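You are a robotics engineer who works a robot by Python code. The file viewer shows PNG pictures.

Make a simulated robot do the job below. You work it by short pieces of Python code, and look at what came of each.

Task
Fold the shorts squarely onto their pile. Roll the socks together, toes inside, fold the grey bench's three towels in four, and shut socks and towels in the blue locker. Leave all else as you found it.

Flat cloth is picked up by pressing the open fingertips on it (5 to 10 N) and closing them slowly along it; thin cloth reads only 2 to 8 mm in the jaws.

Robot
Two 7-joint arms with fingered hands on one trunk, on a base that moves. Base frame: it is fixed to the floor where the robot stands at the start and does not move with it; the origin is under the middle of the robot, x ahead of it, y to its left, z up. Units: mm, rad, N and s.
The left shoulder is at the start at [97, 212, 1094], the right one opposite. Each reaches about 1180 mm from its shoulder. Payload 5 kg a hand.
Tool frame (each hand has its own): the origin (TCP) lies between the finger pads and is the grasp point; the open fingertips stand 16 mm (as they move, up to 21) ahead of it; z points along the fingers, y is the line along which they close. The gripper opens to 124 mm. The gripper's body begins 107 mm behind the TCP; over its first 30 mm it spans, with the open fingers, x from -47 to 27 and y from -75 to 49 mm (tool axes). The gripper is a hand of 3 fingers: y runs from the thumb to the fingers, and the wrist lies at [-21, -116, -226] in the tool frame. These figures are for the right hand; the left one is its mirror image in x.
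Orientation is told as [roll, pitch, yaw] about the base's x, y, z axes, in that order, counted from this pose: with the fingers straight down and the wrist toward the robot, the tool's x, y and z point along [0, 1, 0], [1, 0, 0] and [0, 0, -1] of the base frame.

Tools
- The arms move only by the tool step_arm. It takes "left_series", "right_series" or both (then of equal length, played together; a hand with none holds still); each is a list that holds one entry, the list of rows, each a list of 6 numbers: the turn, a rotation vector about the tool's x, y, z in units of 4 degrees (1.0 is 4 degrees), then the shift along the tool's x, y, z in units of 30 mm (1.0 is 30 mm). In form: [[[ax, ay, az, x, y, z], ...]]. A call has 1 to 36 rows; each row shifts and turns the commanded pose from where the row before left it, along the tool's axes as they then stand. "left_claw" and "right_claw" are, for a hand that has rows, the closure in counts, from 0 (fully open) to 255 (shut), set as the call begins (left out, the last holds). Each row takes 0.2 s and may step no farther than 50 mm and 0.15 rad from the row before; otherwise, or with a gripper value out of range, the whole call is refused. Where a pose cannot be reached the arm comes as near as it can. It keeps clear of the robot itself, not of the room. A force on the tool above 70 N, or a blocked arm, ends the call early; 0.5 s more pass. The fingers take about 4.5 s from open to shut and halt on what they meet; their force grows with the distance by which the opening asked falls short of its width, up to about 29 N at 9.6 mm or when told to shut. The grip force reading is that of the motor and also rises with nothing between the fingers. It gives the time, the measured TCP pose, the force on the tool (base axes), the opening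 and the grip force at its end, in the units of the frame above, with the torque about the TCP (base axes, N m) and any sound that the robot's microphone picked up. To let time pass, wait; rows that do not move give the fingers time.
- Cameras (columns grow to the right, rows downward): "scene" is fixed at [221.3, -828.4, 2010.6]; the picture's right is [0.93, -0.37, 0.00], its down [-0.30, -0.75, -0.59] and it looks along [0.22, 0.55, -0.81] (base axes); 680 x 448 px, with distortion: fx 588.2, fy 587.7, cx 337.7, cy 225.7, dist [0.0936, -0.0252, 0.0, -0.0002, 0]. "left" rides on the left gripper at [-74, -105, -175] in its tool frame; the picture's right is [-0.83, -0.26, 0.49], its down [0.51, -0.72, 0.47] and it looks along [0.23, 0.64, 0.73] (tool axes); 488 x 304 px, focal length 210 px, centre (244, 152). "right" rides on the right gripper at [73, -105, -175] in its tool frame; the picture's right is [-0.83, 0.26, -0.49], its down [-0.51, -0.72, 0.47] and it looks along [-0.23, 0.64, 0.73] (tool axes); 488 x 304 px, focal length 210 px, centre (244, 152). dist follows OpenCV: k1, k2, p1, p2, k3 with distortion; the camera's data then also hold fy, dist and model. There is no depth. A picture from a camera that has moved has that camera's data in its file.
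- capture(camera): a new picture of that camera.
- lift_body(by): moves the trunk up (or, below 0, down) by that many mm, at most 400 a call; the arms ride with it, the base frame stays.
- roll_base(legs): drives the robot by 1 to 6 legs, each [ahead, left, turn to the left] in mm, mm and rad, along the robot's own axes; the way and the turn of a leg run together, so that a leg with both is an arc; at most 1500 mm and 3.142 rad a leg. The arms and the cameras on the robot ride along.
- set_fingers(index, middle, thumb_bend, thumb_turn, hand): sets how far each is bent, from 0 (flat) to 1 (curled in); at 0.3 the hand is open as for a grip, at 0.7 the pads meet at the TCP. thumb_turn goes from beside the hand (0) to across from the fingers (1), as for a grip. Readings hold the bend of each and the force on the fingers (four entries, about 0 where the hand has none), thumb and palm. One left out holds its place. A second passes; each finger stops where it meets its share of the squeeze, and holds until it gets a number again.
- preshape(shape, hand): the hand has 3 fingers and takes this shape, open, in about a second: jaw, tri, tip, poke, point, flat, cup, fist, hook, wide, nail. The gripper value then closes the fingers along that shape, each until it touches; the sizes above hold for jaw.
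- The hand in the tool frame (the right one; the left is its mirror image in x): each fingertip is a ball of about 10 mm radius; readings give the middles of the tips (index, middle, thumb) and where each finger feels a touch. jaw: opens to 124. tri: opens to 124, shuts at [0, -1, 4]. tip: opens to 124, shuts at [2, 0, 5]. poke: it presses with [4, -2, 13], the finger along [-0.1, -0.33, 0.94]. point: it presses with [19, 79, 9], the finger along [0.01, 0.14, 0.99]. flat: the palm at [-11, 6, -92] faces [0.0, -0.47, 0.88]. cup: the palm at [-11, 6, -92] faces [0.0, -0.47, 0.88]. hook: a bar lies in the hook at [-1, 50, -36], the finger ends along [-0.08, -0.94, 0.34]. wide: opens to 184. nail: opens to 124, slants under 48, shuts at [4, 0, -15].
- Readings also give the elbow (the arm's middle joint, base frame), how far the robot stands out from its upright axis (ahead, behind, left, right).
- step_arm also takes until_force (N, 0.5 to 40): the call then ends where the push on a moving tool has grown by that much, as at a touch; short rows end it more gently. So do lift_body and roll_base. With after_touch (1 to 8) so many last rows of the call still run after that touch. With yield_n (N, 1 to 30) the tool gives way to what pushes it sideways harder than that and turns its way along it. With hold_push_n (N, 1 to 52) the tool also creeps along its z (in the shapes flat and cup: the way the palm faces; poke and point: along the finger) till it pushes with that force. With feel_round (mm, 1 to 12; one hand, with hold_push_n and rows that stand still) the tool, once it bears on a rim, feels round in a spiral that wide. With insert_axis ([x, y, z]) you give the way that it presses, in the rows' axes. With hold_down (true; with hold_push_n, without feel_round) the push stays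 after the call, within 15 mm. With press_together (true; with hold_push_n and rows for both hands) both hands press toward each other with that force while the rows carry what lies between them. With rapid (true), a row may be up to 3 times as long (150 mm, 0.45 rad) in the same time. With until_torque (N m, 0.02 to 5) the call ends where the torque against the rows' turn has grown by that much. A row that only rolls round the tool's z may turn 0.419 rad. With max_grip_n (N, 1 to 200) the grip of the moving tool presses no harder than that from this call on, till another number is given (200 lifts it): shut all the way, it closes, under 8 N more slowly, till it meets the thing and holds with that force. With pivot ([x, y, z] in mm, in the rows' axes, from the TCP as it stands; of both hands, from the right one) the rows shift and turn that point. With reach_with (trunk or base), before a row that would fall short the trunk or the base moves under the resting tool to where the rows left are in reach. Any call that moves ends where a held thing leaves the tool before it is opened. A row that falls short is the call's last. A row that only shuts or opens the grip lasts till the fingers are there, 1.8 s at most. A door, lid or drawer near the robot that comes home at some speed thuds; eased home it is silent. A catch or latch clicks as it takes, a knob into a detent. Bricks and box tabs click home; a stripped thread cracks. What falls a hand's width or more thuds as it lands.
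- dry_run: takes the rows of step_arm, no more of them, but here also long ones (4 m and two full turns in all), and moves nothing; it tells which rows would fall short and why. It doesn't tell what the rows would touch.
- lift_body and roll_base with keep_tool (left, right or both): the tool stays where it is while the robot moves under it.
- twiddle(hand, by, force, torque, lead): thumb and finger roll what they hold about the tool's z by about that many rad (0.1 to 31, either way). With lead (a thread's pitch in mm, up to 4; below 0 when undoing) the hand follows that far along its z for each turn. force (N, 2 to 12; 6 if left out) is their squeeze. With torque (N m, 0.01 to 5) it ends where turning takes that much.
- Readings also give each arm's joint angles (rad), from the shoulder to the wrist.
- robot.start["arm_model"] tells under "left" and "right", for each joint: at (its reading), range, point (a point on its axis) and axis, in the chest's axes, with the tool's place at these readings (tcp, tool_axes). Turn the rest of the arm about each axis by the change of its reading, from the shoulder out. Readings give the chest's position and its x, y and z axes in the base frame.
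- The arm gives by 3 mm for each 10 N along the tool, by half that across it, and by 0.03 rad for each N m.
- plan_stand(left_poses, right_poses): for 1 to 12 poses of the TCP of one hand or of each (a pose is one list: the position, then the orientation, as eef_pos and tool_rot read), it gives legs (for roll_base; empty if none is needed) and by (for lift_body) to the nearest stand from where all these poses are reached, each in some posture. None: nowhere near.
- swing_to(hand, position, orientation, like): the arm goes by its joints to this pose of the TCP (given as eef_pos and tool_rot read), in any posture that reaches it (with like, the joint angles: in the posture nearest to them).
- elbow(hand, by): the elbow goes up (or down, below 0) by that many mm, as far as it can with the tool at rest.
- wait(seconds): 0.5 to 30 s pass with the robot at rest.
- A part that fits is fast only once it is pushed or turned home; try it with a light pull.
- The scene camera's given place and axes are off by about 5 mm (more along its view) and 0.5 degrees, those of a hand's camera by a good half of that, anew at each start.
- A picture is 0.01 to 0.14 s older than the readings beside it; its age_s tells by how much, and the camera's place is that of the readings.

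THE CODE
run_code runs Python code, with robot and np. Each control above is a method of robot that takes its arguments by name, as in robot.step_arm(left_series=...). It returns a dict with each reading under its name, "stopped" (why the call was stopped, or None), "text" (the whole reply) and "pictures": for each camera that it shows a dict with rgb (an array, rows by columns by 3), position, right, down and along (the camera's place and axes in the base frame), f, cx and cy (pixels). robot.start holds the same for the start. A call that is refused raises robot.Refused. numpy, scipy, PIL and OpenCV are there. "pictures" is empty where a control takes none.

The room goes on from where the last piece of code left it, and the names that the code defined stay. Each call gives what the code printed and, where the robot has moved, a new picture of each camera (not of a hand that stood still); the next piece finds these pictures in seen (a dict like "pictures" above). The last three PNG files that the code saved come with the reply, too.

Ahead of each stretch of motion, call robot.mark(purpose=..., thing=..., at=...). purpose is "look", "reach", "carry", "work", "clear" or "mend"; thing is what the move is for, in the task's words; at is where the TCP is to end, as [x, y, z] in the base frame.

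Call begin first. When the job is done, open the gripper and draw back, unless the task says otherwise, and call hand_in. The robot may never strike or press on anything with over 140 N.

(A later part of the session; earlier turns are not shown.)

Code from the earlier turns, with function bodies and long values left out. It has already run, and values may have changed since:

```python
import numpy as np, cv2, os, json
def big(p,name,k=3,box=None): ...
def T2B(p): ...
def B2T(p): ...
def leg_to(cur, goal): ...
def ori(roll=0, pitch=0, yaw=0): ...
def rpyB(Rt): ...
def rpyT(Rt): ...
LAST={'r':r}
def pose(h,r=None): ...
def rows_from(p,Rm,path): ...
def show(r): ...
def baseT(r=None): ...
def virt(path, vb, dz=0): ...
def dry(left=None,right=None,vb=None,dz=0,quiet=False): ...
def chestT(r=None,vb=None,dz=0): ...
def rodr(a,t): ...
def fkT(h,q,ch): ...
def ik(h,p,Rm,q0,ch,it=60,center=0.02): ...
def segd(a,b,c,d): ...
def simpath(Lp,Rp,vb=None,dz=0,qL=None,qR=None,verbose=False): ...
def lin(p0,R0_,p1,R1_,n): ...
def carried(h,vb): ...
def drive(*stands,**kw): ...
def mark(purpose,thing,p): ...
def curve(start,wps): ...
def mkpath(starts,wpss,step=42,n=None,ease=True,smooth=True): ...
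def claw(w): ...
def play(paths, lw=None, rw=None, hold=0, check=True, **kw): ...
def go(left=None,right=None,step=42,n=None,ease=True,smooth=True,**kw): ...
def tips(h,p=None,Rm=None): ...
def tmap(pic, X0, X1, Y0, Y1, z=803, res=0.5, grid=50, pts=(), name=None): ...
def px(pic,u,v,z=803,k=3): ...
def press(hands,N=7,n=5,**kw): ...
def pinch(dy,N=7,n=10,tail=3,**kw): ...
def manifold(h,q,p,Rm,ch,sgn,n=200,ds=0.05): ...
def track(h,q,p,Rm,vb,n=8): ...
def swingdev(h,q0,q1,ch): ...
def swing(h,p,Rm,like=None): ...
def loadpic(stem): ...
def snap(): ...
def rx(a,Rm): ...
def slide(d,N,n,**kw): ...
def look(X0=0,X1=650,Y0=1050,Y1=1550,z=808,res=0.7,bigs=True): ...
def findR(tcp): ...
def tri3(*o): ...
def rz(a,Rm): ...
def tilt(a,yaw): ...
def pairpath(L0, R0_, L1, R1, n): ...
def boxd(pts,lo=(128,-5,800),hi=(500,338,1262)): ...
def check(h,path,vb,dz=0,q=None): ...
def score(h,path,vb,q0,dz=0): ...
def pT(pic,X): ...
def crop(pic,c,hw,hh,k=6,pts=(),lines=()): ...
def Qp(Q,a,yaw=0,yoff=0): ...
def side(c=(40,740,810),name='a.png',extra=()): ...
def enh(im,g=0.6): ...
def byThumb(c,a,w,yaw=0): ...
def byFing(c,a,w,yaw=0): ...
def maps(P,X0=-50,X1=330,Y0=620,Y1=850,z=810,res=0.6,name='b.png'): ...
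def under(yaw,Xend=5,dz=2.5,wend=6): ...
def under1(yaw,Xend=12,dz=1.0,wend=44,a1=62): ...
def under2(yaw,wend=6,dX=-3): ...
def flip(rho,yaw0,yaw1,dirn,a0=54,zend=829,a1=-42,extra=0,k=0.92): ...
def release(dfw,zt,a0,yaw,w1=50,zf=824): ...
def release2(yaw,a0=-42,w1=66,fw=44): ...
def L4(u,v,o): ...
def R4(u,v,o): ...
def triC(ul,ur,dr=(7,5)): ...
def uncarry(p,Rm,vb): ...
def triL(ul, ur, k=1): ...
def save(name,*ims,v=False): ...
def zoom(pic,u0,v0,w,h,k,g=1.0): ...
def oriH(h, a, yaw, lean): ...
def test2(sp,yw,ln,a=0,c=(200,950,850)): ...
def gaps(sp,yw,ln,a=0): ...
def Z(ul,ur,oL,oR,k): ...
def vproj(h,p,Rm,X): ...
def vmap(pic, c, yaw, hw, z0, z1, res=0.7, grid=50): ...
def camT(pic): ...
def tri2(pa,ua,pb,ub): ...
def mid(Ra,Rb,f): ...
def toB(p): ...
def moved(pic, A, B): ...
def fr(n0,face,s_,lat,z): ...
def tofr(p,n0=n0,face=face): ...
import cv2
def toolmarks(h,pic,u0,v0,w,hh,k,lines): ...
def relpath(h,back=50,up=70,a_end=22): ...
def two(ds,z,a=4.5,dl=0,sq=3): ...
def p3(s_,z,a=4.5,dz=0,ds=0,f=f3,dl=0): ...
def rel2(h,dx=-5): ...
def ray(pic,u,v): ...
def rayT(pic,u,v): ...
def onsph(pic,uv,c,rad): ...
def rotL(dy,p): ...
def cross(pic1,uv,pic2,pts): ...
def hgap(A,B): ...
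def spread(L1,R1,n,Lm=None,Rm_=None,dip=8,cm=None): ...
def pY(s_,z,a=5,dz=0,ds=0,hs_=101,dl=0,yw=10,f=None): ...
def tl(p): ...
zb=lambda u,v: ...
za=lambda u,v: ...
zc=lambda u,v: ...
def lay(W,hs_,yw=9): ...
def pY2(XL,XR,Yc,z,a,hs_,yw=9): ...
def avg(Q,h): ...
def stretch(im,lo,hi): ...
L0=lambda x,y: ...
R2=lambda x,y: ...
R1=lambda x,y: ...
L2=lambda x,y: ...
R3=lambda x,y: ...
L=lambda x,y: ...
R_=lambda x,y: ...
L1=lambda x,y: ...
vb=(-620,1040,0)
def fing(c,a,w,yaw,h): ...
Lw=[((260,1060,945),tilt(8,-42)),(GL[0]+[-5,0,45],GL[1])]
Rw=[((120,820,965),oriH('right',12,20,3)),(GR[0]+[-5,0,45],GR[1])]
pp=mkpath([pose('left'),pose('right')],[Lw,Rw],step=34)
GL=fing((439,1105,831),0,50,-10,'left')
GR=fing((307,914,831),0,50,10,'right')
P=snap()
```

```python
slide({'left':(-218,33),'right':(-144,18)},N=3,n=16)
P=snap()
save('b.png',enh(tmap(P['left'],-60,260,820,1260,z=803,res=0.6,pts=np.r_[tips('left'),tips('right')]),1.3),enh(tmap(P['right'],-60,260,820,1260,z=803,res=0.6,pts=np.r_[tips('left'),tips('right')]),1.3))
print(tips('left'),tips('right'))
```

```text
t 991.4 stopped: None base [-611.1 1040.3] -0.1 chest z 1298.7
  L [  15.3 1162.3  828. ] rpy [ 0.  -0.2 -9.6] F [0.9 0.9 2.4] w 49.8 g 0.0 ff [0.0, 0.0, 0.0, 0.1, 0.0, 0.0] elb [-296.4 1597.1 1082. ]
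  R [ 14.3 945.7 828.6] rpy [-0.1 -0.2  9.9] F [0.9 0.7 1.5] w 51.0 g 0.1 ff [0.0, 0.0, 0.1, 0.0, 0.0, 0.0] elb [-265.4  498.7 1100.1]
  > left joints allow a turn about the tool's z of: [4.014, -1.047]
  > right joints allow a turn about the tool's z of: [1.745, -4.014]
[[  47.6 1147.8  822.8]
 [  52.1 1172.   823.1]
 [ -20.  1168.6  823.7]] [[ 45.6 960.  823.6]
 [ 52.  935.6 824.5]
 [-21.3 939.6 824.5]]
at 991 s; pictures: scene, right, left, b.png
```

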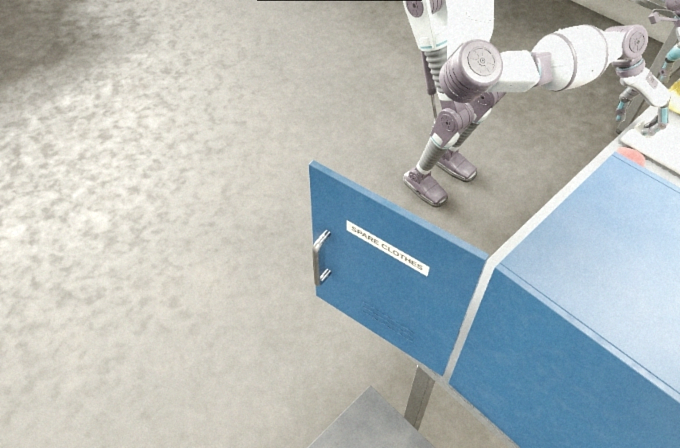

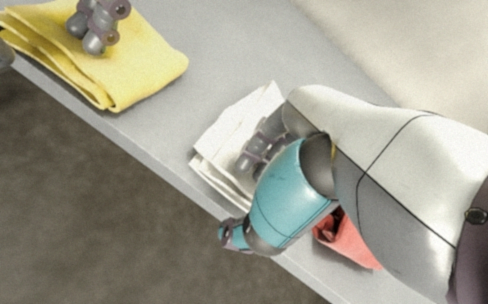

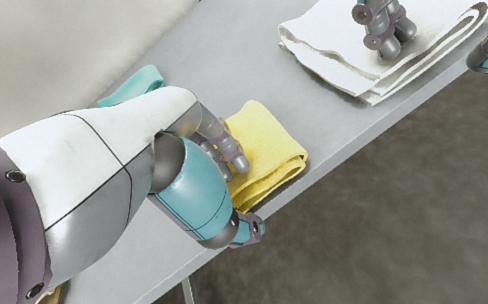

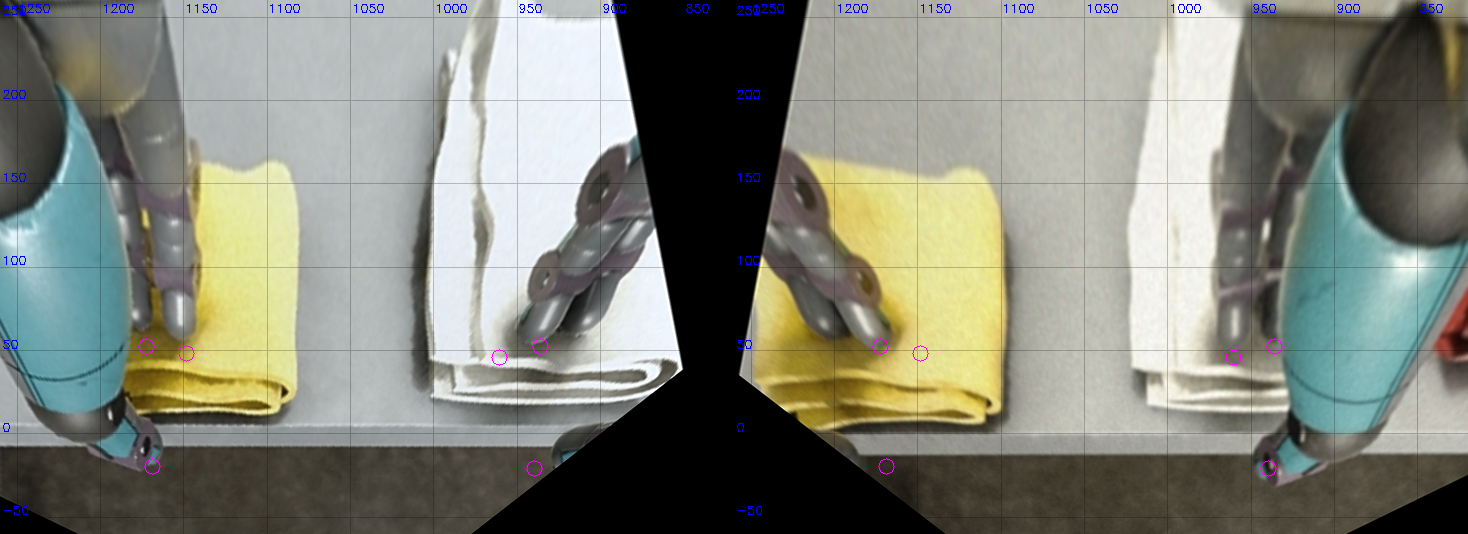

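```python
pl_,Rl=pose('left');pr_,Rr=pose('right')
mark('reach','folded towels',pl_+[13,0,0])
hop=[(0,0,9),(2,0,16),(10,0,17),(13,0,11),(13,0,3),(13,0,0)]
play({'left':[(pl_+d,Rl) for d in hop],'right':[(pr_+d,Rr) for d in hop]},hold=1)
def underA(hs,Xend,yaw,dz=1.0,wend=44,a1=62,n=9):
    out={}
    for h in hs:
        F=tips(h)[:2].mean(0);p0,R0_=pose(h);w0=LAST['r'][h+'_width']
        off=p0-byFing(F,0,w0,yaw[h])[0];seq=[]
        for i in range(1,n+1):
            a=a1*i/n;w=max(wend,min(w0,w0-5.5*(i-1)))
            c=F+[(Xend[h]-F[0])*i/n,0,dz*min(1,i/2)]
            p,Rm=byFing(c,a,w,yaw[h]);seq.append((p+off,Rm))
        out[h]=seq
    return out
def underB(hs,yaw,wend=6,dX=-3):
    out={};n=int((max(LAST['r'][h+'_width'] for h in hs)-wend)/5.5)+4
    for h in hs:
        F=tips(h)[:2].mean(0);p0,R0_=pose(h);w0=LAST['r'][h+'_width']
        off=p0-byFing(F,62,w0,yaw[h])[0];seq=[]
        for i in range(1,n+1):
            w=max(wend,min(w0,w0-5.5*(i-1)));a=np.interp(w-wend,[0,9,19,44],[54,60,65,62]);f=np.interp(w-wend,[0,19],[1,0])
            p,Rm=byFing(F+[dX*f,0,2*f],a,w,yaw[h]);seq.append((p+off,Rm))
        out[h]=seq
    return out
YW={'left':-10,'right':10}
U=underA(('left','right'),{'left':12,'right':10},YW)
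for h in U:
    for p,Rm in U[h][1::2]+[U[h][-1]]: print(h,p,(p+Rm@[0,-33,4]).round())
P=snap()
save('b.png',enh(tmap(P['left'],-60,200,820,1260,z=815,res=0.6,pts=np.r_[tips('left'),tips('right')]),1.3),enh(tmap(P['right'],-60,200,820,1260,z=815,res=0.6,pts=np.r_[tips('left'),tips('right')]),1.3))
```

```text
t 993.2 stopped: None base [-611.  1040.3] -0.1 chest z 1298.8
  L [  28.6 1162.1  827.7] rpy [-0.  -0.1 -9.7] F [0.7 0.2 2.6] w 50.4 g 0.0 ff [0.0, 0.0, 0.0, 0.0, 0.0, 0.0] elb [-290.7 1592.5 1083. ]
  R [ 27.4 945.6 828.2] rpy [-0.1 -0.1  9.9] F [0.3 0.4 2.5] w 50.4 g 0.2 ff [0.1, 0.1, 0.0, 0.0, 0.1, 0.0] elb [-259.6  501.5 1103. ]
  > left joints allow a turn about the tool's z of: [4.014, -1.92]
  > right joints allow a turn about the tool's z of: [1.92, -4.014]
left [  19.7 1161.7  820.8] [ -11. 1167.  809.]
left [  10.4 1161.3  813.4] [ -17. 1166.  795.]
left [   2.4 1160.7  806.4] [ -19. 1165.  782.]
left [  -4.2 1159.8  800.5] [ -20. 1163.  771.]
left [  -6.9 1159.3  798.1] [ -19. 1161.  767.]
right [ 18.4 946.  821.3] [-12. 941. 810.]
right [  8.9 946.4 813.9] [-18. 942. 795.]
right [  0.7 947.  806.9] [-21. 943. 782.]
right [ -6.  947.9 801. ] [-21. 945. 772.]
right [ -8.9 948.4 798.6] [-21. 946. 768.]
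at 993 s; pictures: scene, right, left, b.png
```

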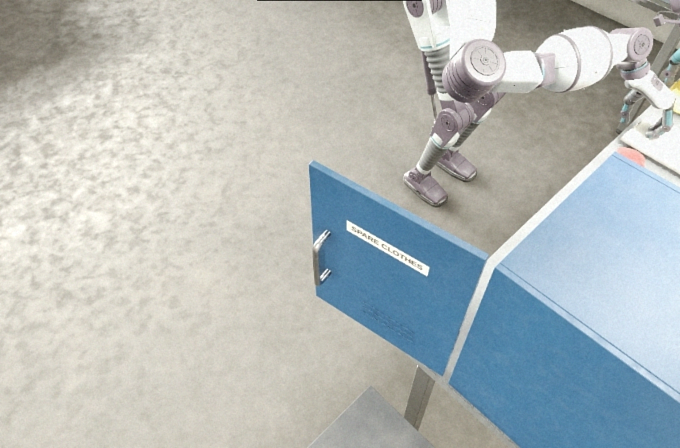

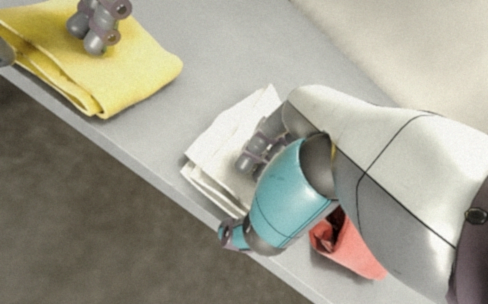

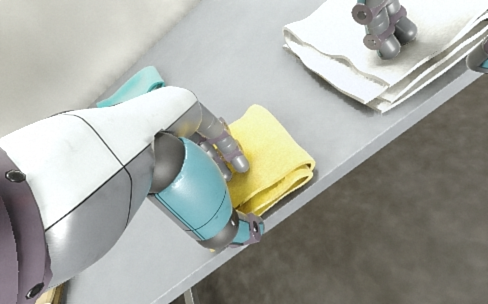

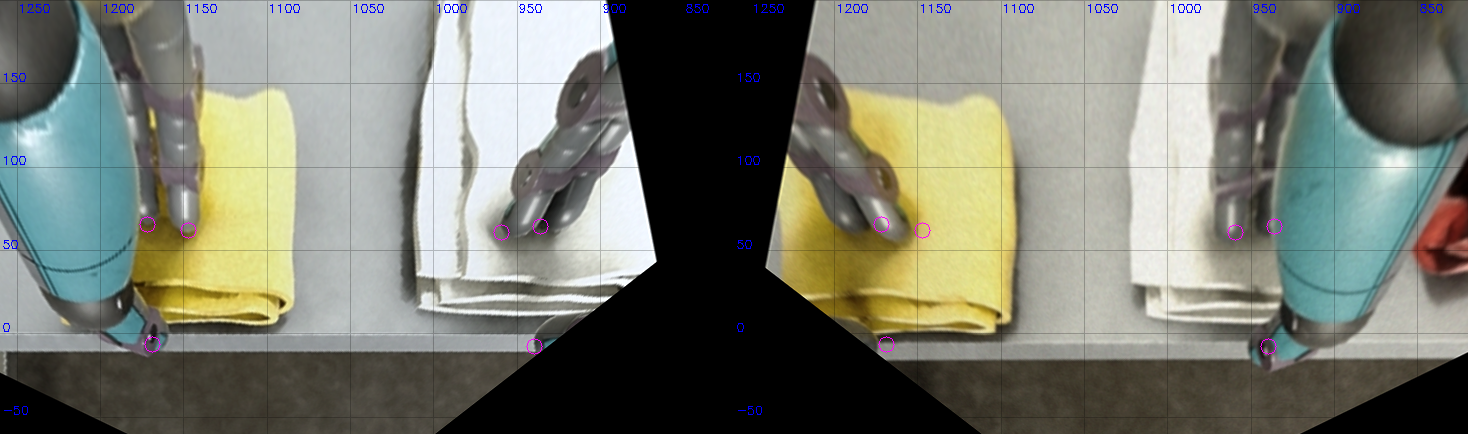

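```python
play(U,lw=44,rw=44,hold=2)
P=snap()
save('a.png',zoom(P['left'],150,60,338,200,3,1.3),zoom(P['right'],0,60,338,200,3,1.3),v=True)
print(tips('left'),tips('right'))
```

```text
t 995.6 stopped: stopped in row 10 (left hand): the held thing left the tool; the commanded pose is now the measured one base [-611.1 1040.3] -0.1 chest z 1298.8
  L [  -7.2 1159.6  797. ] rpy [  0.1 -61.9 -10. ] F [1.  1.3 1.3] w 42.8 g 0.0 ff [0.0, 0.0, 0.0, 0.0, 0.0, 0.0] elb [-441.8 1588.1  968.9]
  R [ -9.  948.1 798. ] rpy [  0.2 -61.7   9.7] F [0.7 0.2 3. ] w 44.0 g 0.1 ff [0.0, 0.1, 0.0, 0.0, 0.0, 0.0] elb [-392.   501.3  980.9]
  > left joints allow a turn about the tool's z of: [4.887, -3.491]
  > right joints allow a turn about the tool's z of: [3.491, -4.887]
  > stopped in row 10 (left hand): the held thing left the tool; the commanded pose is now the measured one
[[  10.7 1147.   823.4]
 [  15.2 1171.3  822.7]
 [ -18.6 1160.9  766.4]] [[  9.3 959.6 823.7]
 [ 11.3 935.2 823.8]
 [-21.  946.5 767. ]]
at 996 s; pictures: scene, right, left, a.png
```

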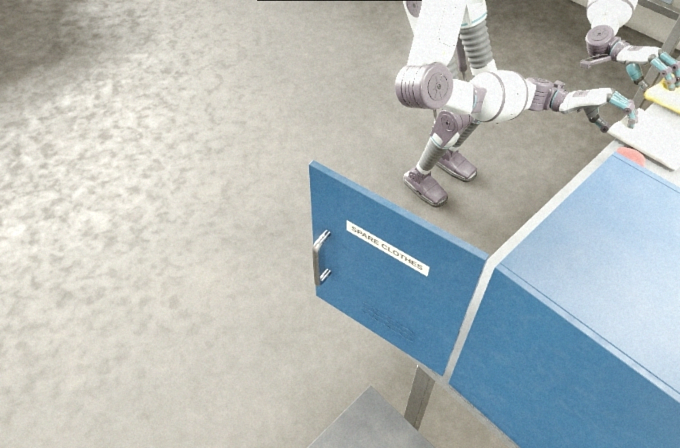

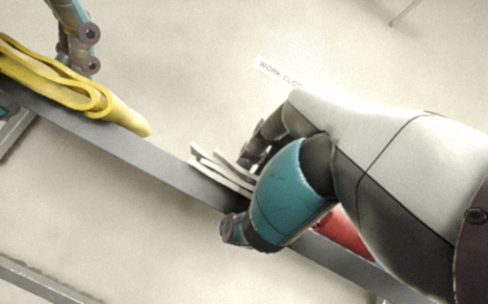

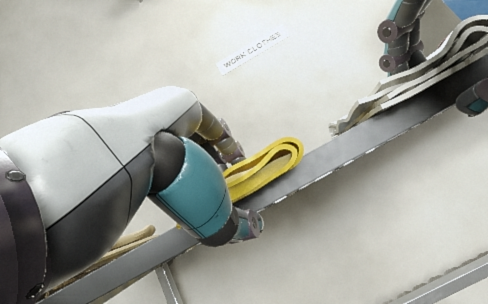

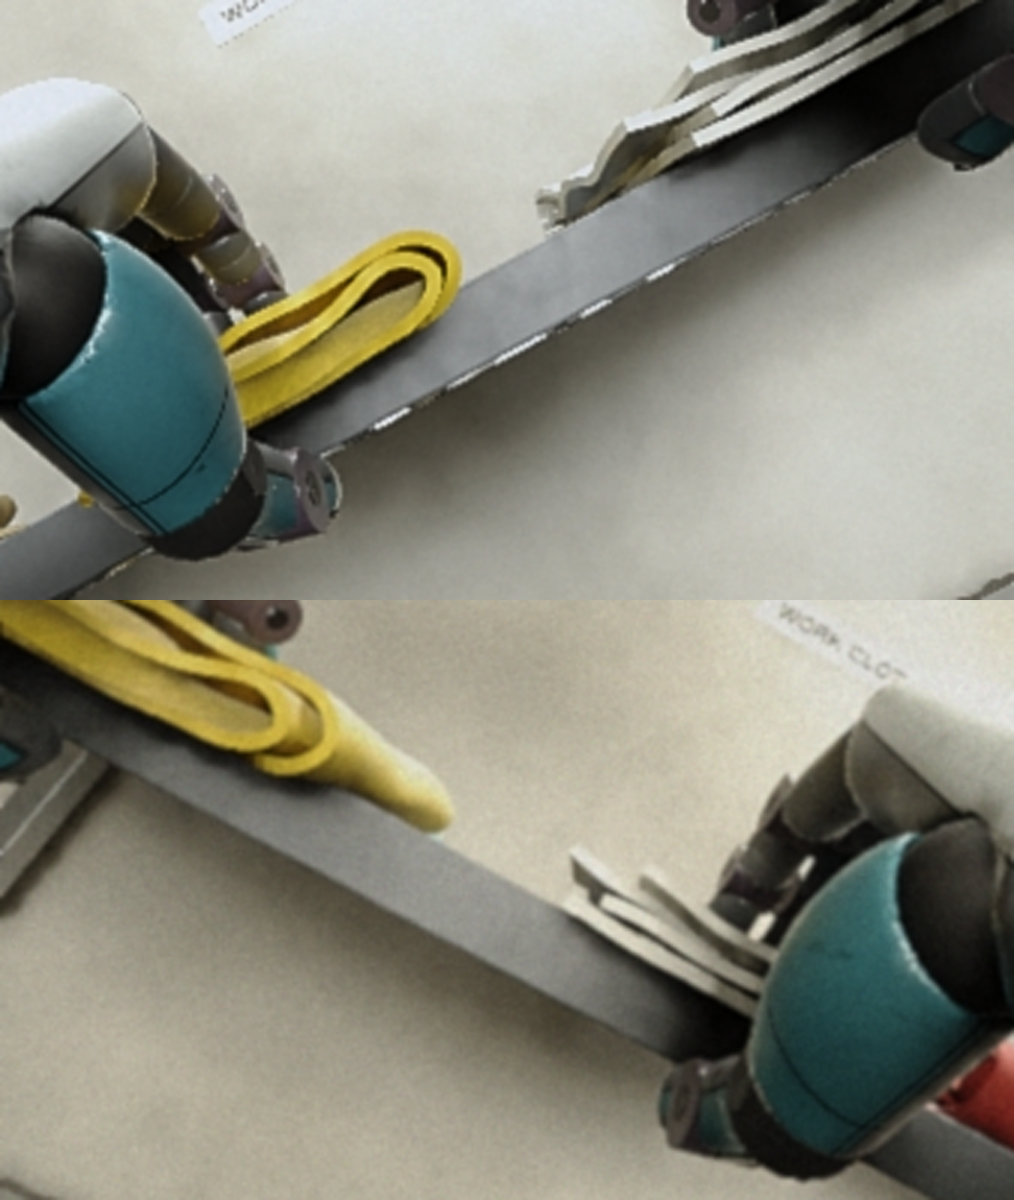

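```python
U=underB(('left','right'),YW)
play(U,lw=0,rw=0,hold=1)
P=snap()
save('a.png',zoom(P['left'],150,20,338,220,3,1.3),zoom(P['right'],0,20,338,220,3,1.3),v=True)
print(tips('left'),tips('right'))
```

```text
t 998.3 stopped: None base [-611.  1040.3] -0.1 chest z 1298.8
  L [  -2.6 1157.8  817.3] rpy [  0.  -54.3 -10. ] F [1.  0.6 1.8] w 1.4 g 11.9 ff [0.1, 0.1, 0.0, 0.0, 0.5, 0.1] elb [-437.1 1599.9  984. ]
  R [ -4.9 949.3 818.8] rpy [  0.2 -54.    9.7] F [0.5 1.1 2.8] w 2.8 g 28.7 ff [0.1, 0.1, 0.1, 0.0, 0.0, 0.0] elb [-388.4  488.5  997. ]
  > left joints allow a turn about the tool's z of: [2.094, -3.491]
  > right joints allow a turn about the tool's z of: [3.316, -5.236]
[[   7.9 1147.3  823. ]
 [   9.5 1172.5  822.1]
 [  -8.7 1159.2  801.8]] [[  4.6 959.4 826.4]
 [ 10.1 936.4 826.2]
 [ -9.1 948.7 805.1]]
at 999 s; pictures: scene, right, left, a.png
```

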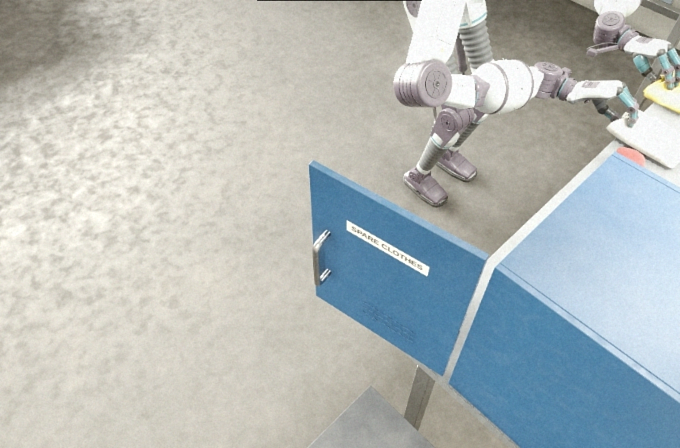

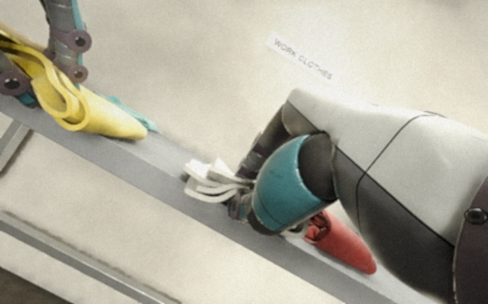

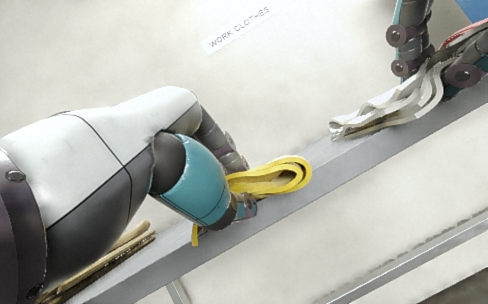

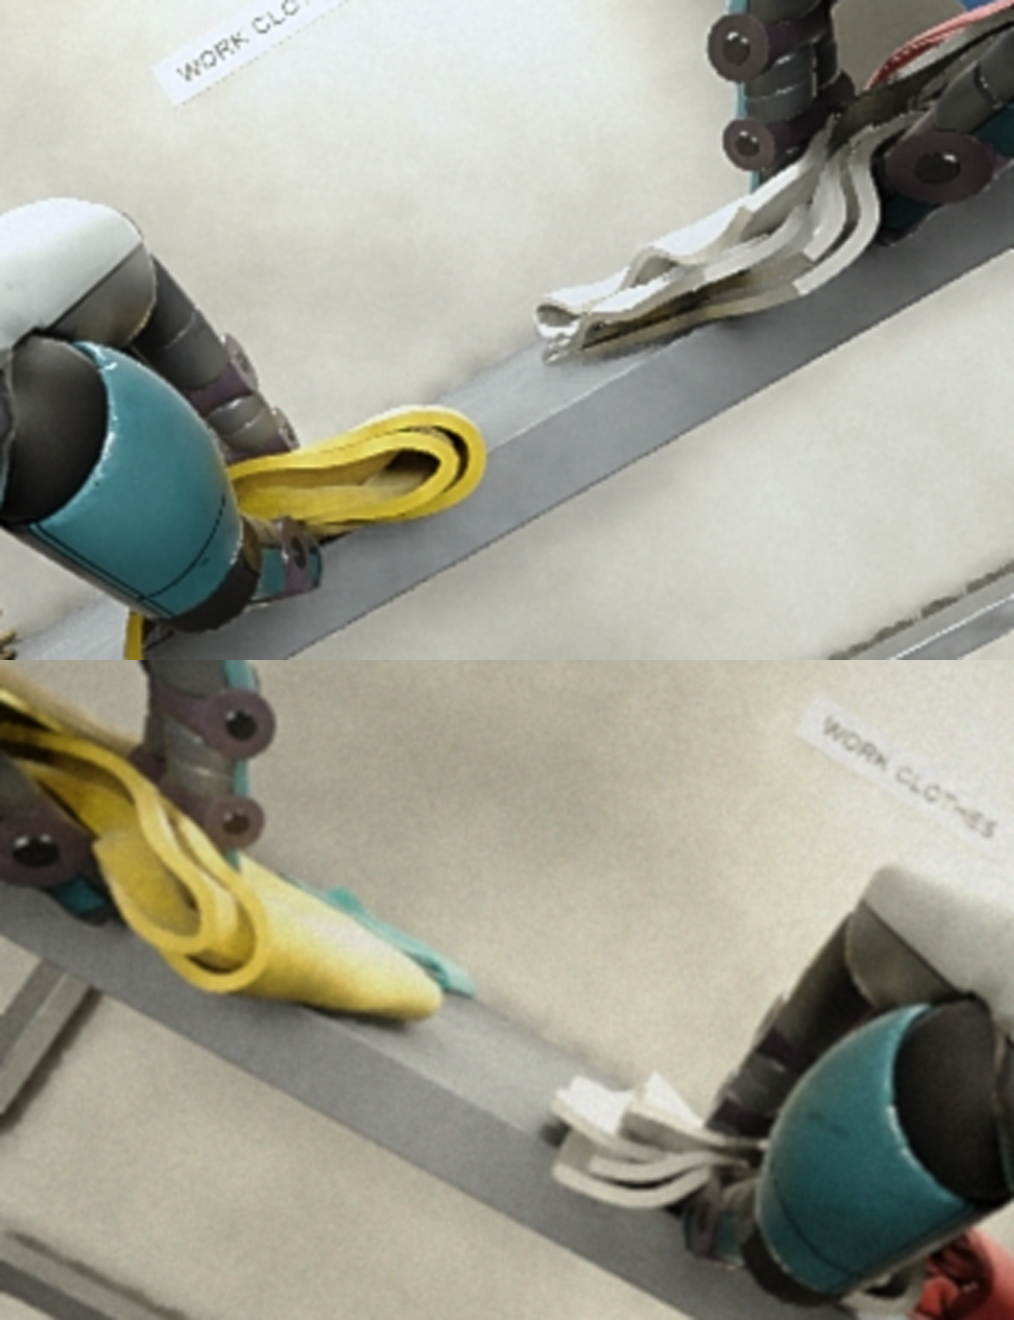

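```python
pl_,Rl=pose('left');pr_,Rr=pose('right')
Lw=[(pl_+[-2,0,12],Rl),(pl_+[5,0,60],tilt(60,-10)),(pl_+[0,0,150],tilt(68,-10))]
Rw=[(pr_+[-2,0,12],Rr),(pr_+[5,0,60],tilt(60,10)),(pr_+[0,0,150],tilt(68,10))]
pp=mkpath([pose('left'),pose('right')],[Lw,Rw],step=18)
mark('carry','folded towels',(305,240,838))
play({'left':[pose('left')]*2+pp[0],'right':[pose('right')]*2+pp[1]},hold=2)
P=snap()
save('a.png',zoom(P['left'],150,20,338,260,3,1.3),zoom(P['right'],0,20,338,260,3,1.3),v=True)
S=robot.capture(camera='scene')['pictures']['scene'];save('b.png',zoom(S,500,0,180,200,5,1.3))
```

```text
t 1001.9 stopped: None base [-611.  1040.3] -0.1 chest z 1299.3
  L [  -1.4 1158.2  966.7] rpy [  0.3 -67.7 -10.1] F [1.  0.8 0. ] w 0.0 g 29.2 ff [0.0, 0.0, 0.0, 0.0, 0.1, 0.1] elb [-430.  1619.7 1011.9]
  R [ -4.6 950.1 967.8] rpy [ -0.6 -67.8  10.6] F [ 0.2  0.1 -0.1] w 0.2 g 28.6 ff [0.0, 0.1, 0.1, 0.0, 0.1, 0.0] elb [-380.5  469.2 1027. ]
  > left joints allow a turn about the tool's z of: [4.712, -3.491]
  > right joints allow a turn about the tool's z of: [3.316, -4.712]
at 1002 s; pictures: scene, right, left, a.png, b.png
```

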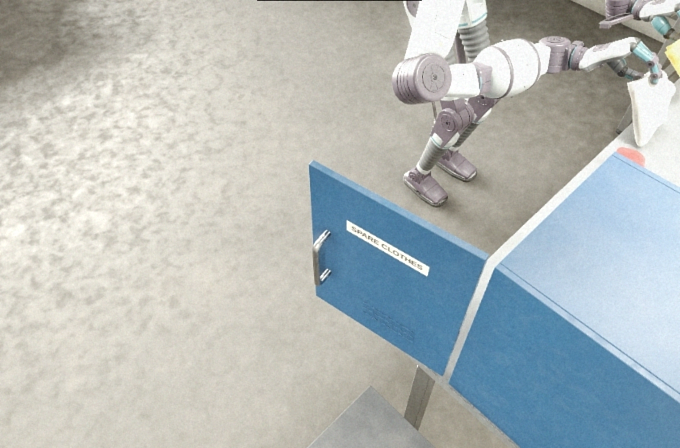

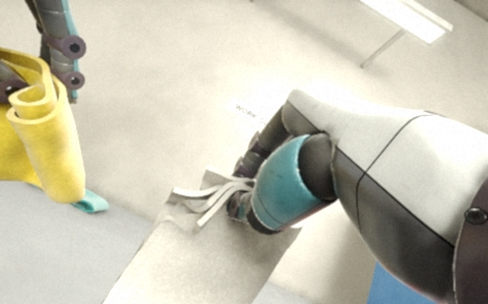

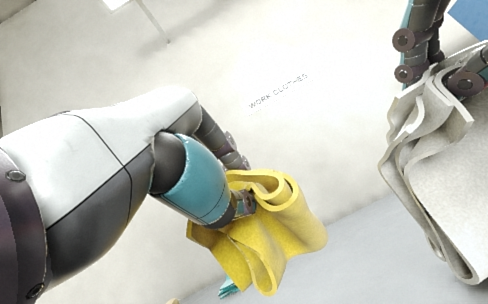

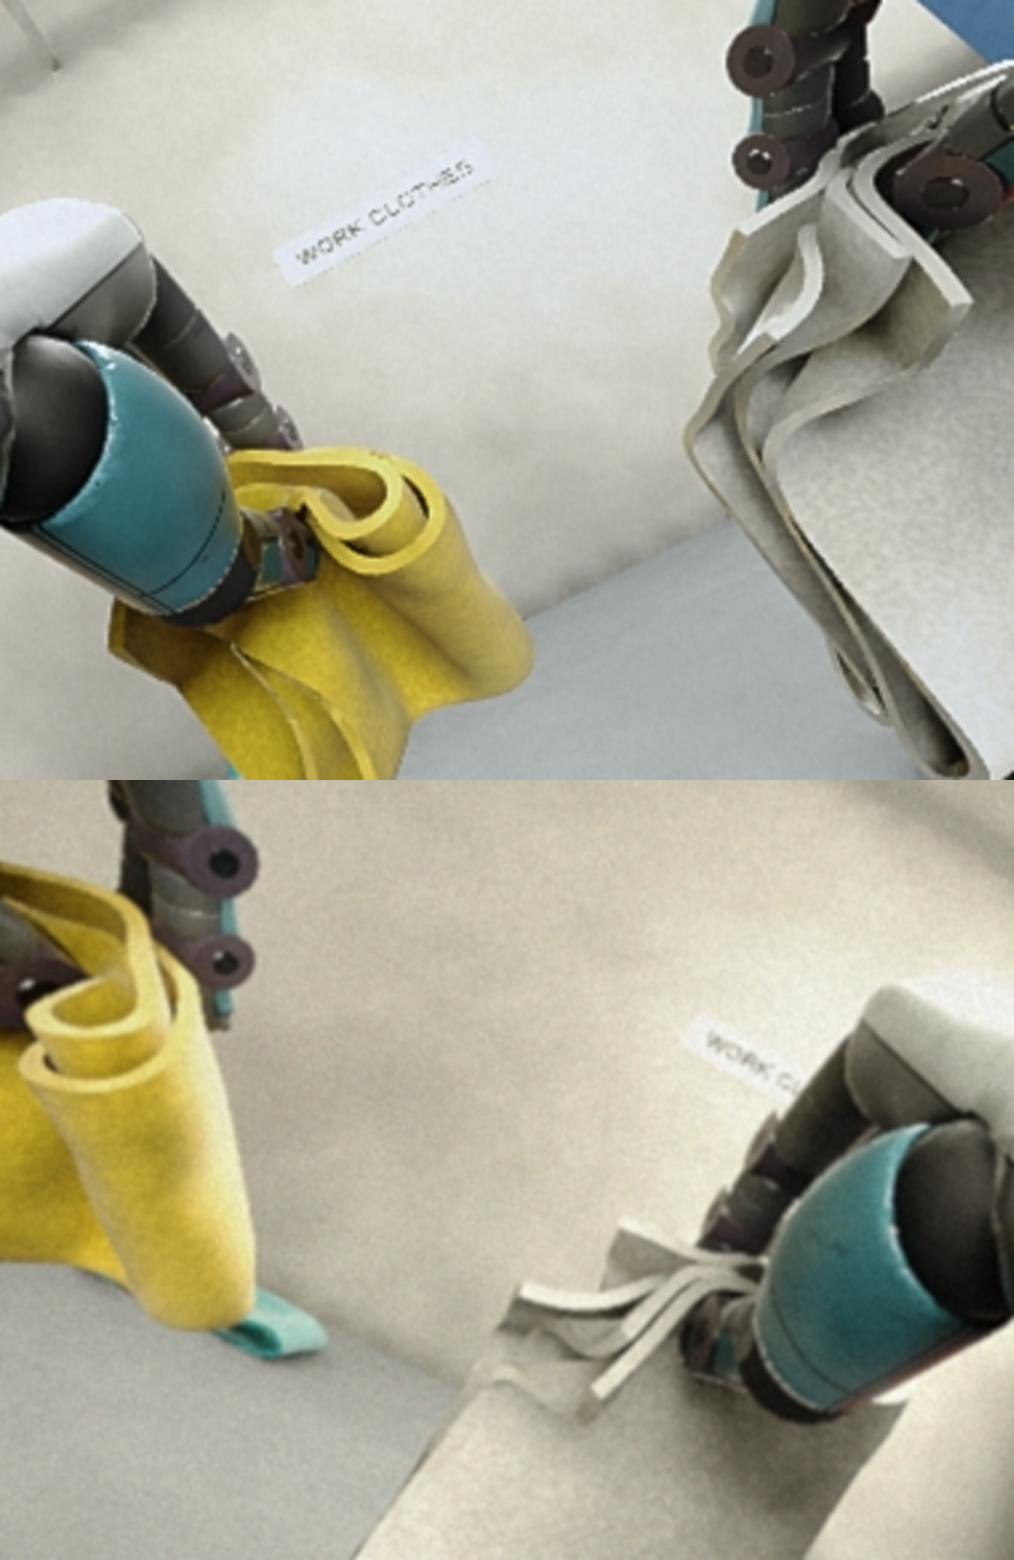

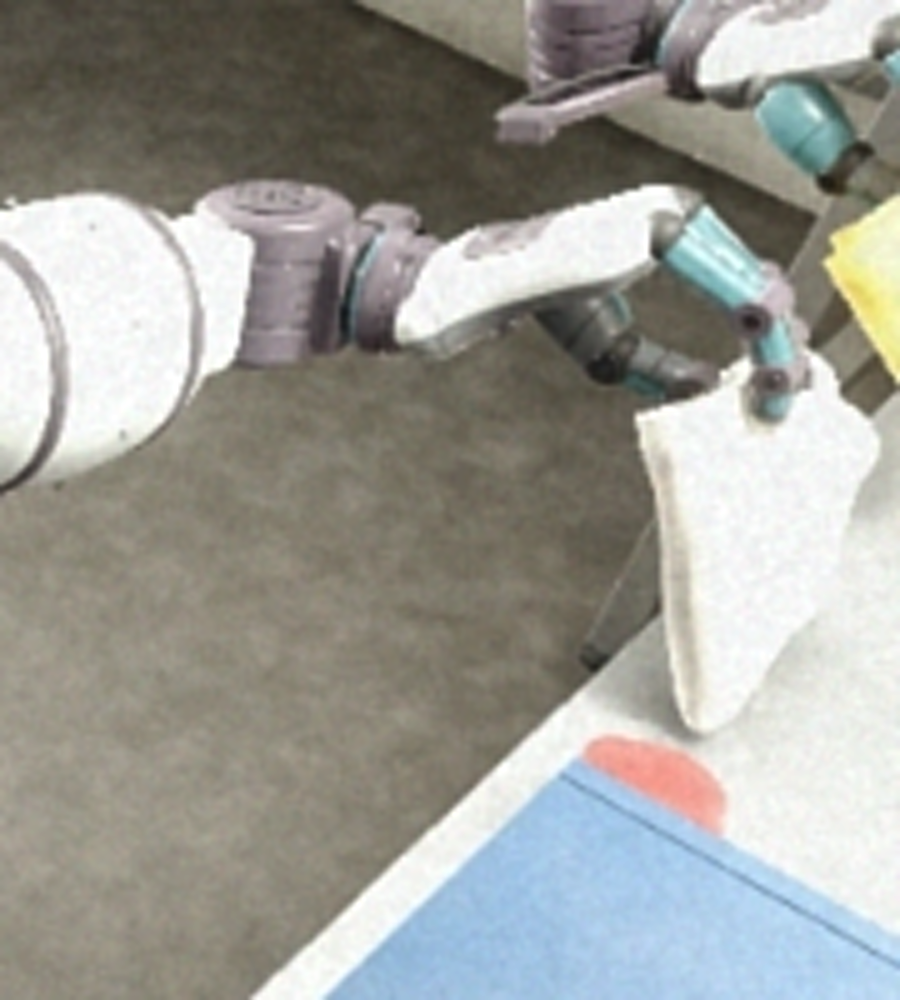

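```python
Q=[snap() for _ in range(3)]
P={h:avg(Q,h) for h in('left','right')}
save('a.png',zoom(P['left'],170,150,170,154,6,0.9),zoom(P['right'],0,30,120,190,5,1.3))
```

```text
at 1002 s; pictures: a.png
```

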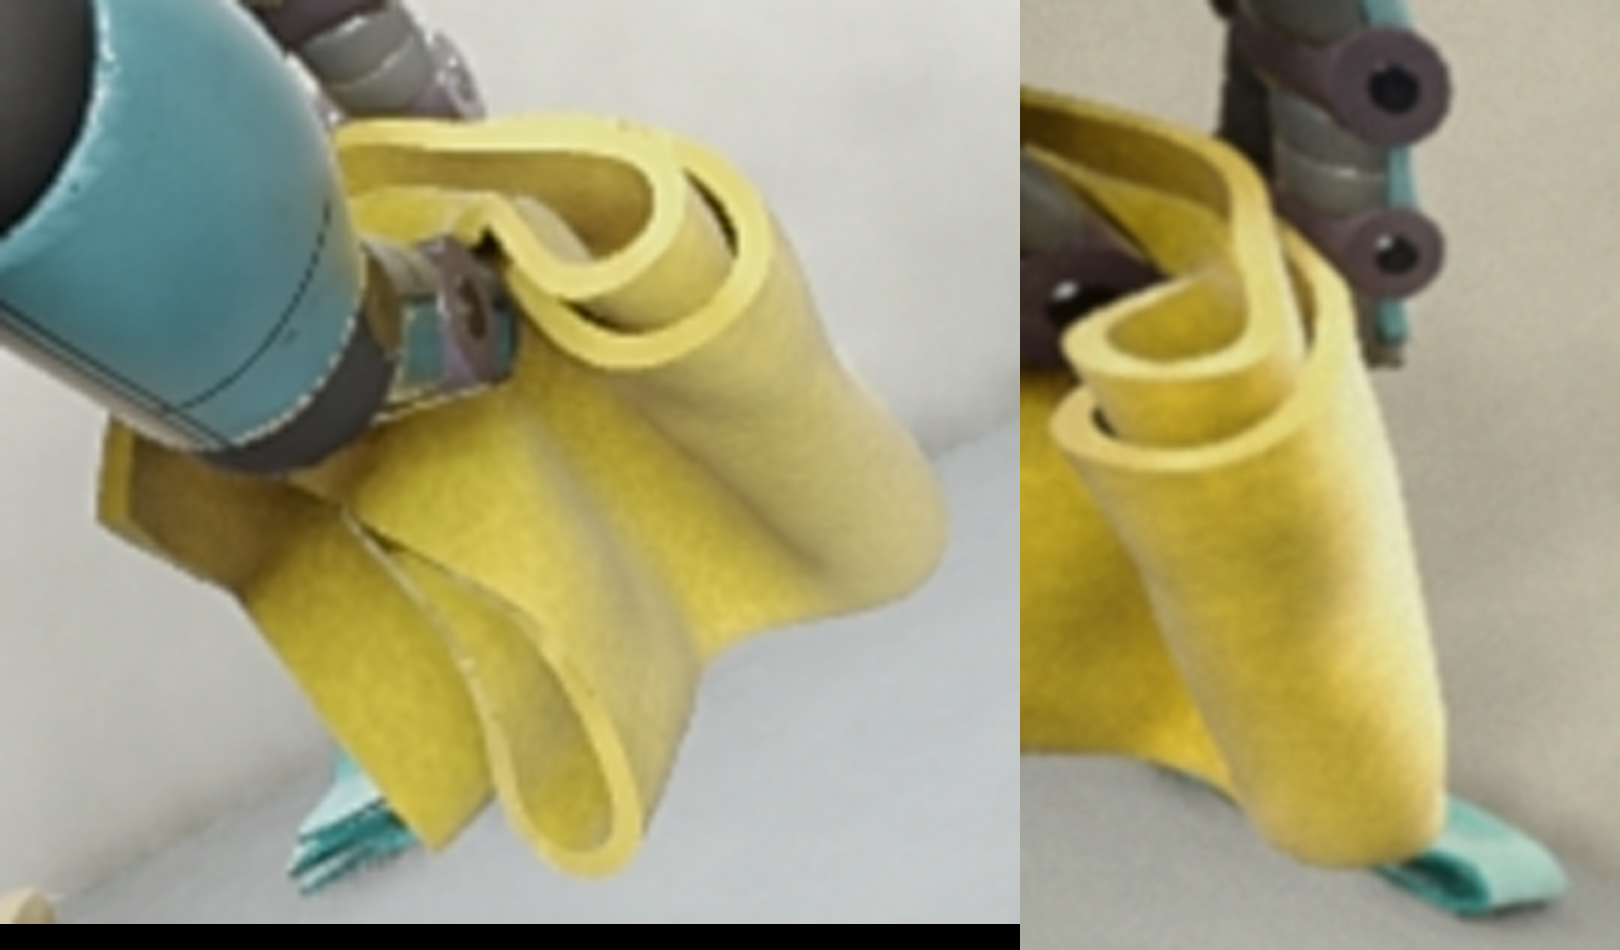

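```python
S1=(-560,620,-12)
pl_,Rl=pose('left');pr_,Rr=pose('right')
# poses that come out square to the locker after the base has turned
Lt=uncarry((30,640,1045),tilt(68,-10),S1);Rt=uncarry((-10,370,1045),tilt(68,10),S1)
print(Lt[0],Rt[0],hgap(Lt,Rt),rpyT(Lt[1]),rpyT(Rt[1]))
check('right',[((-10,370,1045),tilt(68,10)),((60,250,1030),tilt(66,10)),((400,240,1000),tilt(64,10)),((330,240,900),tilt(52,10)),((305,240,841),tilt(40,10))],S1,q=LAST['r']['right_joint angles'])
go(left=[Lt],right=[Rt],step=20)
drive(S1)
P=snap();S=robot.capture(camera='scene')['pictures']['scene']
def drawbox(pic,k=2,g=1.2,lo=(130,0,800),hi=(495,333,1259)):
    im=np.ascontiguousarray(zoom(pic,0,0,pic['rgb'].shape[1],pic['rgb'].shape[0],k,g))
    c=np.array([[x,y,z] for x in(lo[0],hi[0]) for y in(lo[1],hi[1]) for z in(lo[2],hi[2])],float)
    for i in range(8):
        for j in range(i):
            if (c[i]!=c[j]).sum()==1:
                X=c[i]+(c[j]-c[i])*np.linspace(0,1,25)[:,None];W=np.array([toB(q) for q in X])
                ok=(W-pic['position'])@np.array(pic['along'])>60
                for a in pT(pic,X[ok]) if ok.any() else []: cv2.circle(im,(int((a[0]+.5)*k),int((a[1]+.5)*k)),2,(255,0,0),-1)
    return im
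save('a.png',drawbox(P['left']),drawbox(P['right']),v=True)
```

```text
[ -37.8 1181.4 1045. ] [ -21.3  909.  1045. ] (152, 14, 13) [ -0.  -68.    1.9] [  0.  -68.   21.9]
   r [ -10  370 1045] [0.96, 1.16, -1.26, 2.38, -1.17, -0.91, 1.99] err 0 0.0 elb [-514.3  -42.5 1112.6] locker 383
   r [  60  250 1030] [0.94, 1.24, -1.09, 2.14, -1.27, -0.69, 2.32] err 0 0.0 elb [-535.4  -55.  1143.7] locker 314
   r [ 400  240 1000] [1.39, 0.65, -1.23, 1.21, -1.62, -0.39, 2.78] err 0 0.0 elb [-267.4   73.3 1086. ] locker 0
   r [330 240 900] [1.1, 0.67, -0.91, 1.36, -1.18, -0.14, 2.13] err 0 0.0 elb [-339.    76.6 1008.9] locker 40
   r [305 240 841] [1.29, 0.75, -1.27, 1.38, -0.57, -0.22, 1.76] err 0 0.0 elb [-323.    42.7 1068.6] locker 49
t 1004.2 stopped: None base [-611.  1040.3] -0.1 chest z 1298.6
  L [ -38.3 1181.8 1044.5] rpy [ -0.6 -67.7   2.3] F [1.4 0.7 0. ] w 0.0 g 28.9 ff [0.0, 0.1, 0.0, 0.1, 0.1, 0.1] elb [-431.8 1615.1 1003.9]
  R [ -21.5  908.8 1045.6] rpy [  0.4 -68.4  21.4] F [-0.3  0.  -0.6] w 0.2 g 29.3 ff [0.1, 0.0, 0.1, 0.1, 0.1, 0.1] elb [-417.9  399.5 1125. ]
  > left joints allow a turn about the tool's z of: [0.873, -2.793]
  > right joints allow a turn about the tool's z of: [2.793, -4.712]
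t 1008.8 stopped: None base [-560.6  621.1] -11.9 chest z 1298.9
  L [  31.6  641.1 1044.5] rpy [ -0.6 -67.7  -9.4] F [ 1.7  0.4 -0.4] w 0.0 g 28.6 ff [0.0, 0.1, 0.1, 0.1, 0.1, 0.0] elb [-265.  1144.4 1004. ]
  R [  -7.9  370.2 1045.6] rpy [  0.2 -68.5   9.9] F [ 0.1  0.1 -0.3] w 0.2 g 29.5 ff [0.0, 0.0, 0.0, 0.0, 0.0, 0.0] elb [-499.6  -48.6 1125.1]
at 1010 s; pictures: scene, right, left, a.png
```

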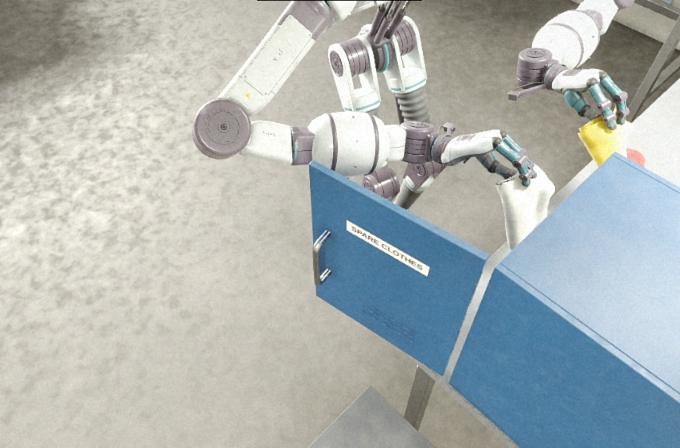

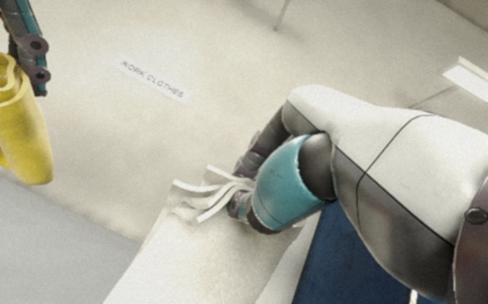

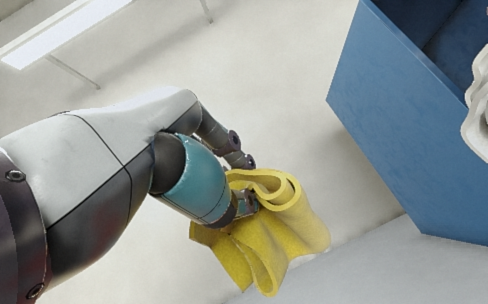

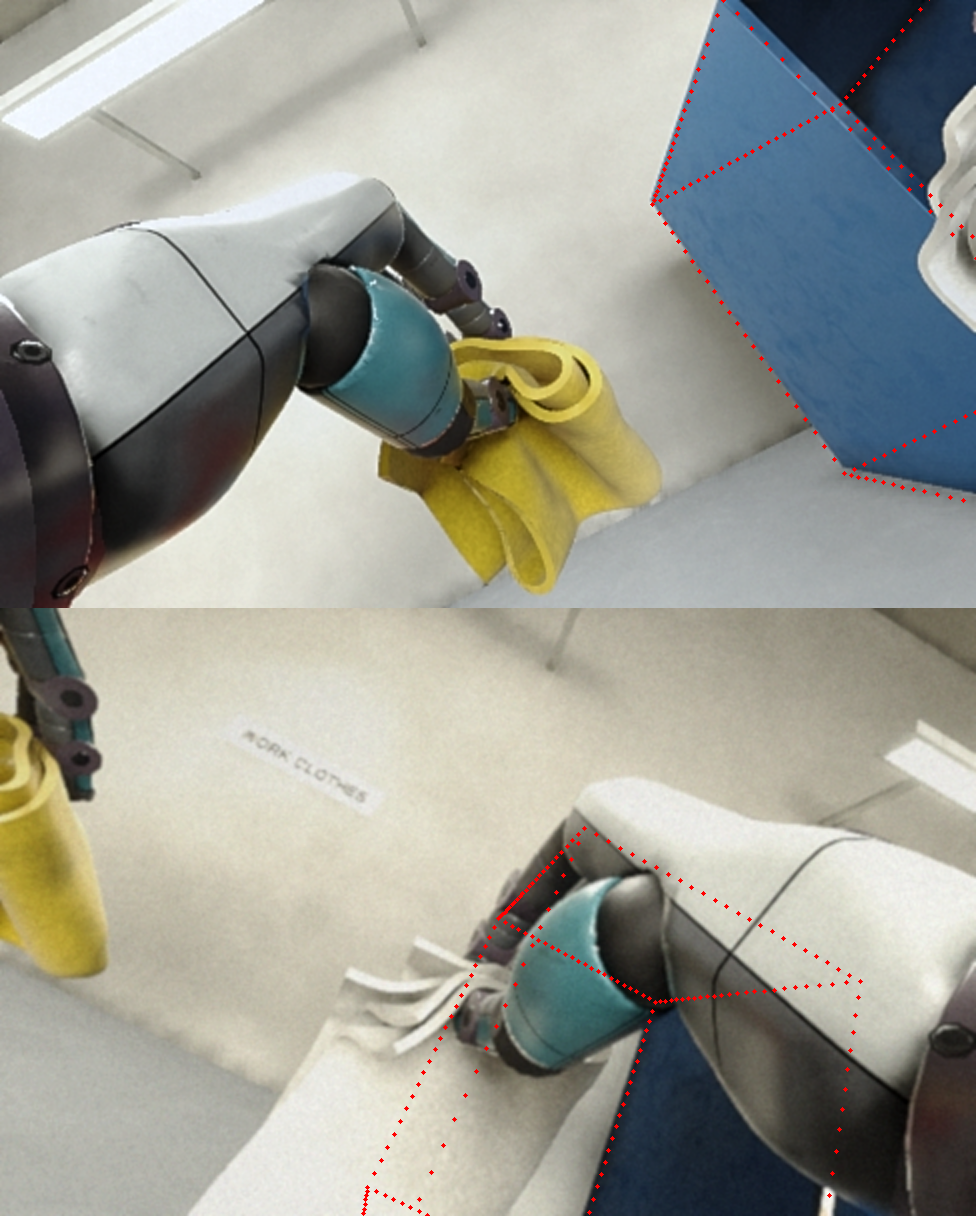

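```python
print(LAST['r']['left_fingertips'],LAST['r']['left_bend'],LAST['r']['right_fingertips'])
def doorgap(h,r=None):
    r=r or LAST['r'];e=B2T(r[h+'_elbow']);p,Rm=pose(h,r);w=p+Rm@np.array([21 if h=='left' else -21,-116,-226.])
    D=np.array([115,5.])+(np.array([-217,-59.])-[115,5])*np.linspace(0,1,30)[:,None]
    F=e[:2]+(w[:2]-e[:2])*np.linspace(0,1,30)[:,None]
    return 'elbow-door',round(np.linalg.norm(D-e[:2],axis=1).min()),'forearm-door',round(np.linalg.norm(D[:,None]-F[None],axis=2).min()),'forearm-leftwall',round(np.linalg.norm(F-[130,321],axis=1).min()),'wrist',w.round()
go(right=[((0,270,1040),tilt(67,10)),((60,215,1035),tilt(66,10)),((170,210,1030),tilt(65,10))],step=22,hold=1)
print(doorgap('right'))
P=snap();S=robot.capture(camera='scene')['pictures']['scene']
save('a.png',drawbox(P['left']),drawbox(P['right'],g=0.8),v=True)
```

```text
[[-15.3, 10.0, 6.6], [15.4, 7.2, 5.1], [-1.7, -13.2, 4.0]] [0.68, 0.7, 0.69, 1.0] [[8.1, 12.7, 6.5], [-17.2, 9.9, 5.7], [-0.6, -12.5, 2.7]]
t 1015.4 stopped: None base [-560.6  620.8] -11.9 chest z 1297.8
  L [  31.2  639.8 1044.6] rpy [ -0.5 -67.7  -9.6] F [ 1.5  0.4 -0.2] w 0.0 g 29.9 ff [0.1, 0.0, 0.1, 0.0, 0.2, 0.1] elb [-265.2 1144.6 1002.9]
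  R [ 169.8  208.9 1029.3] rpy [ -0.4 -65.2  10.1] F [ 0.   0.1 -0.7] w 0.2 g 29.1 ff [0.0, 0.0, 0.0, 0.1, 0.0, 0.0] elb [-456.6  -46.9 1140. ]
  > right joints allow a turn about the tool's z of: [3.316, -1.396]
('elbow-door', 240, 'forearm-door', 119, 'forearm-leftwall', 271, 'wrist', array([ -77.,  145., 1019.]))
at 1017 s; pictures: scene, right, a.png
```

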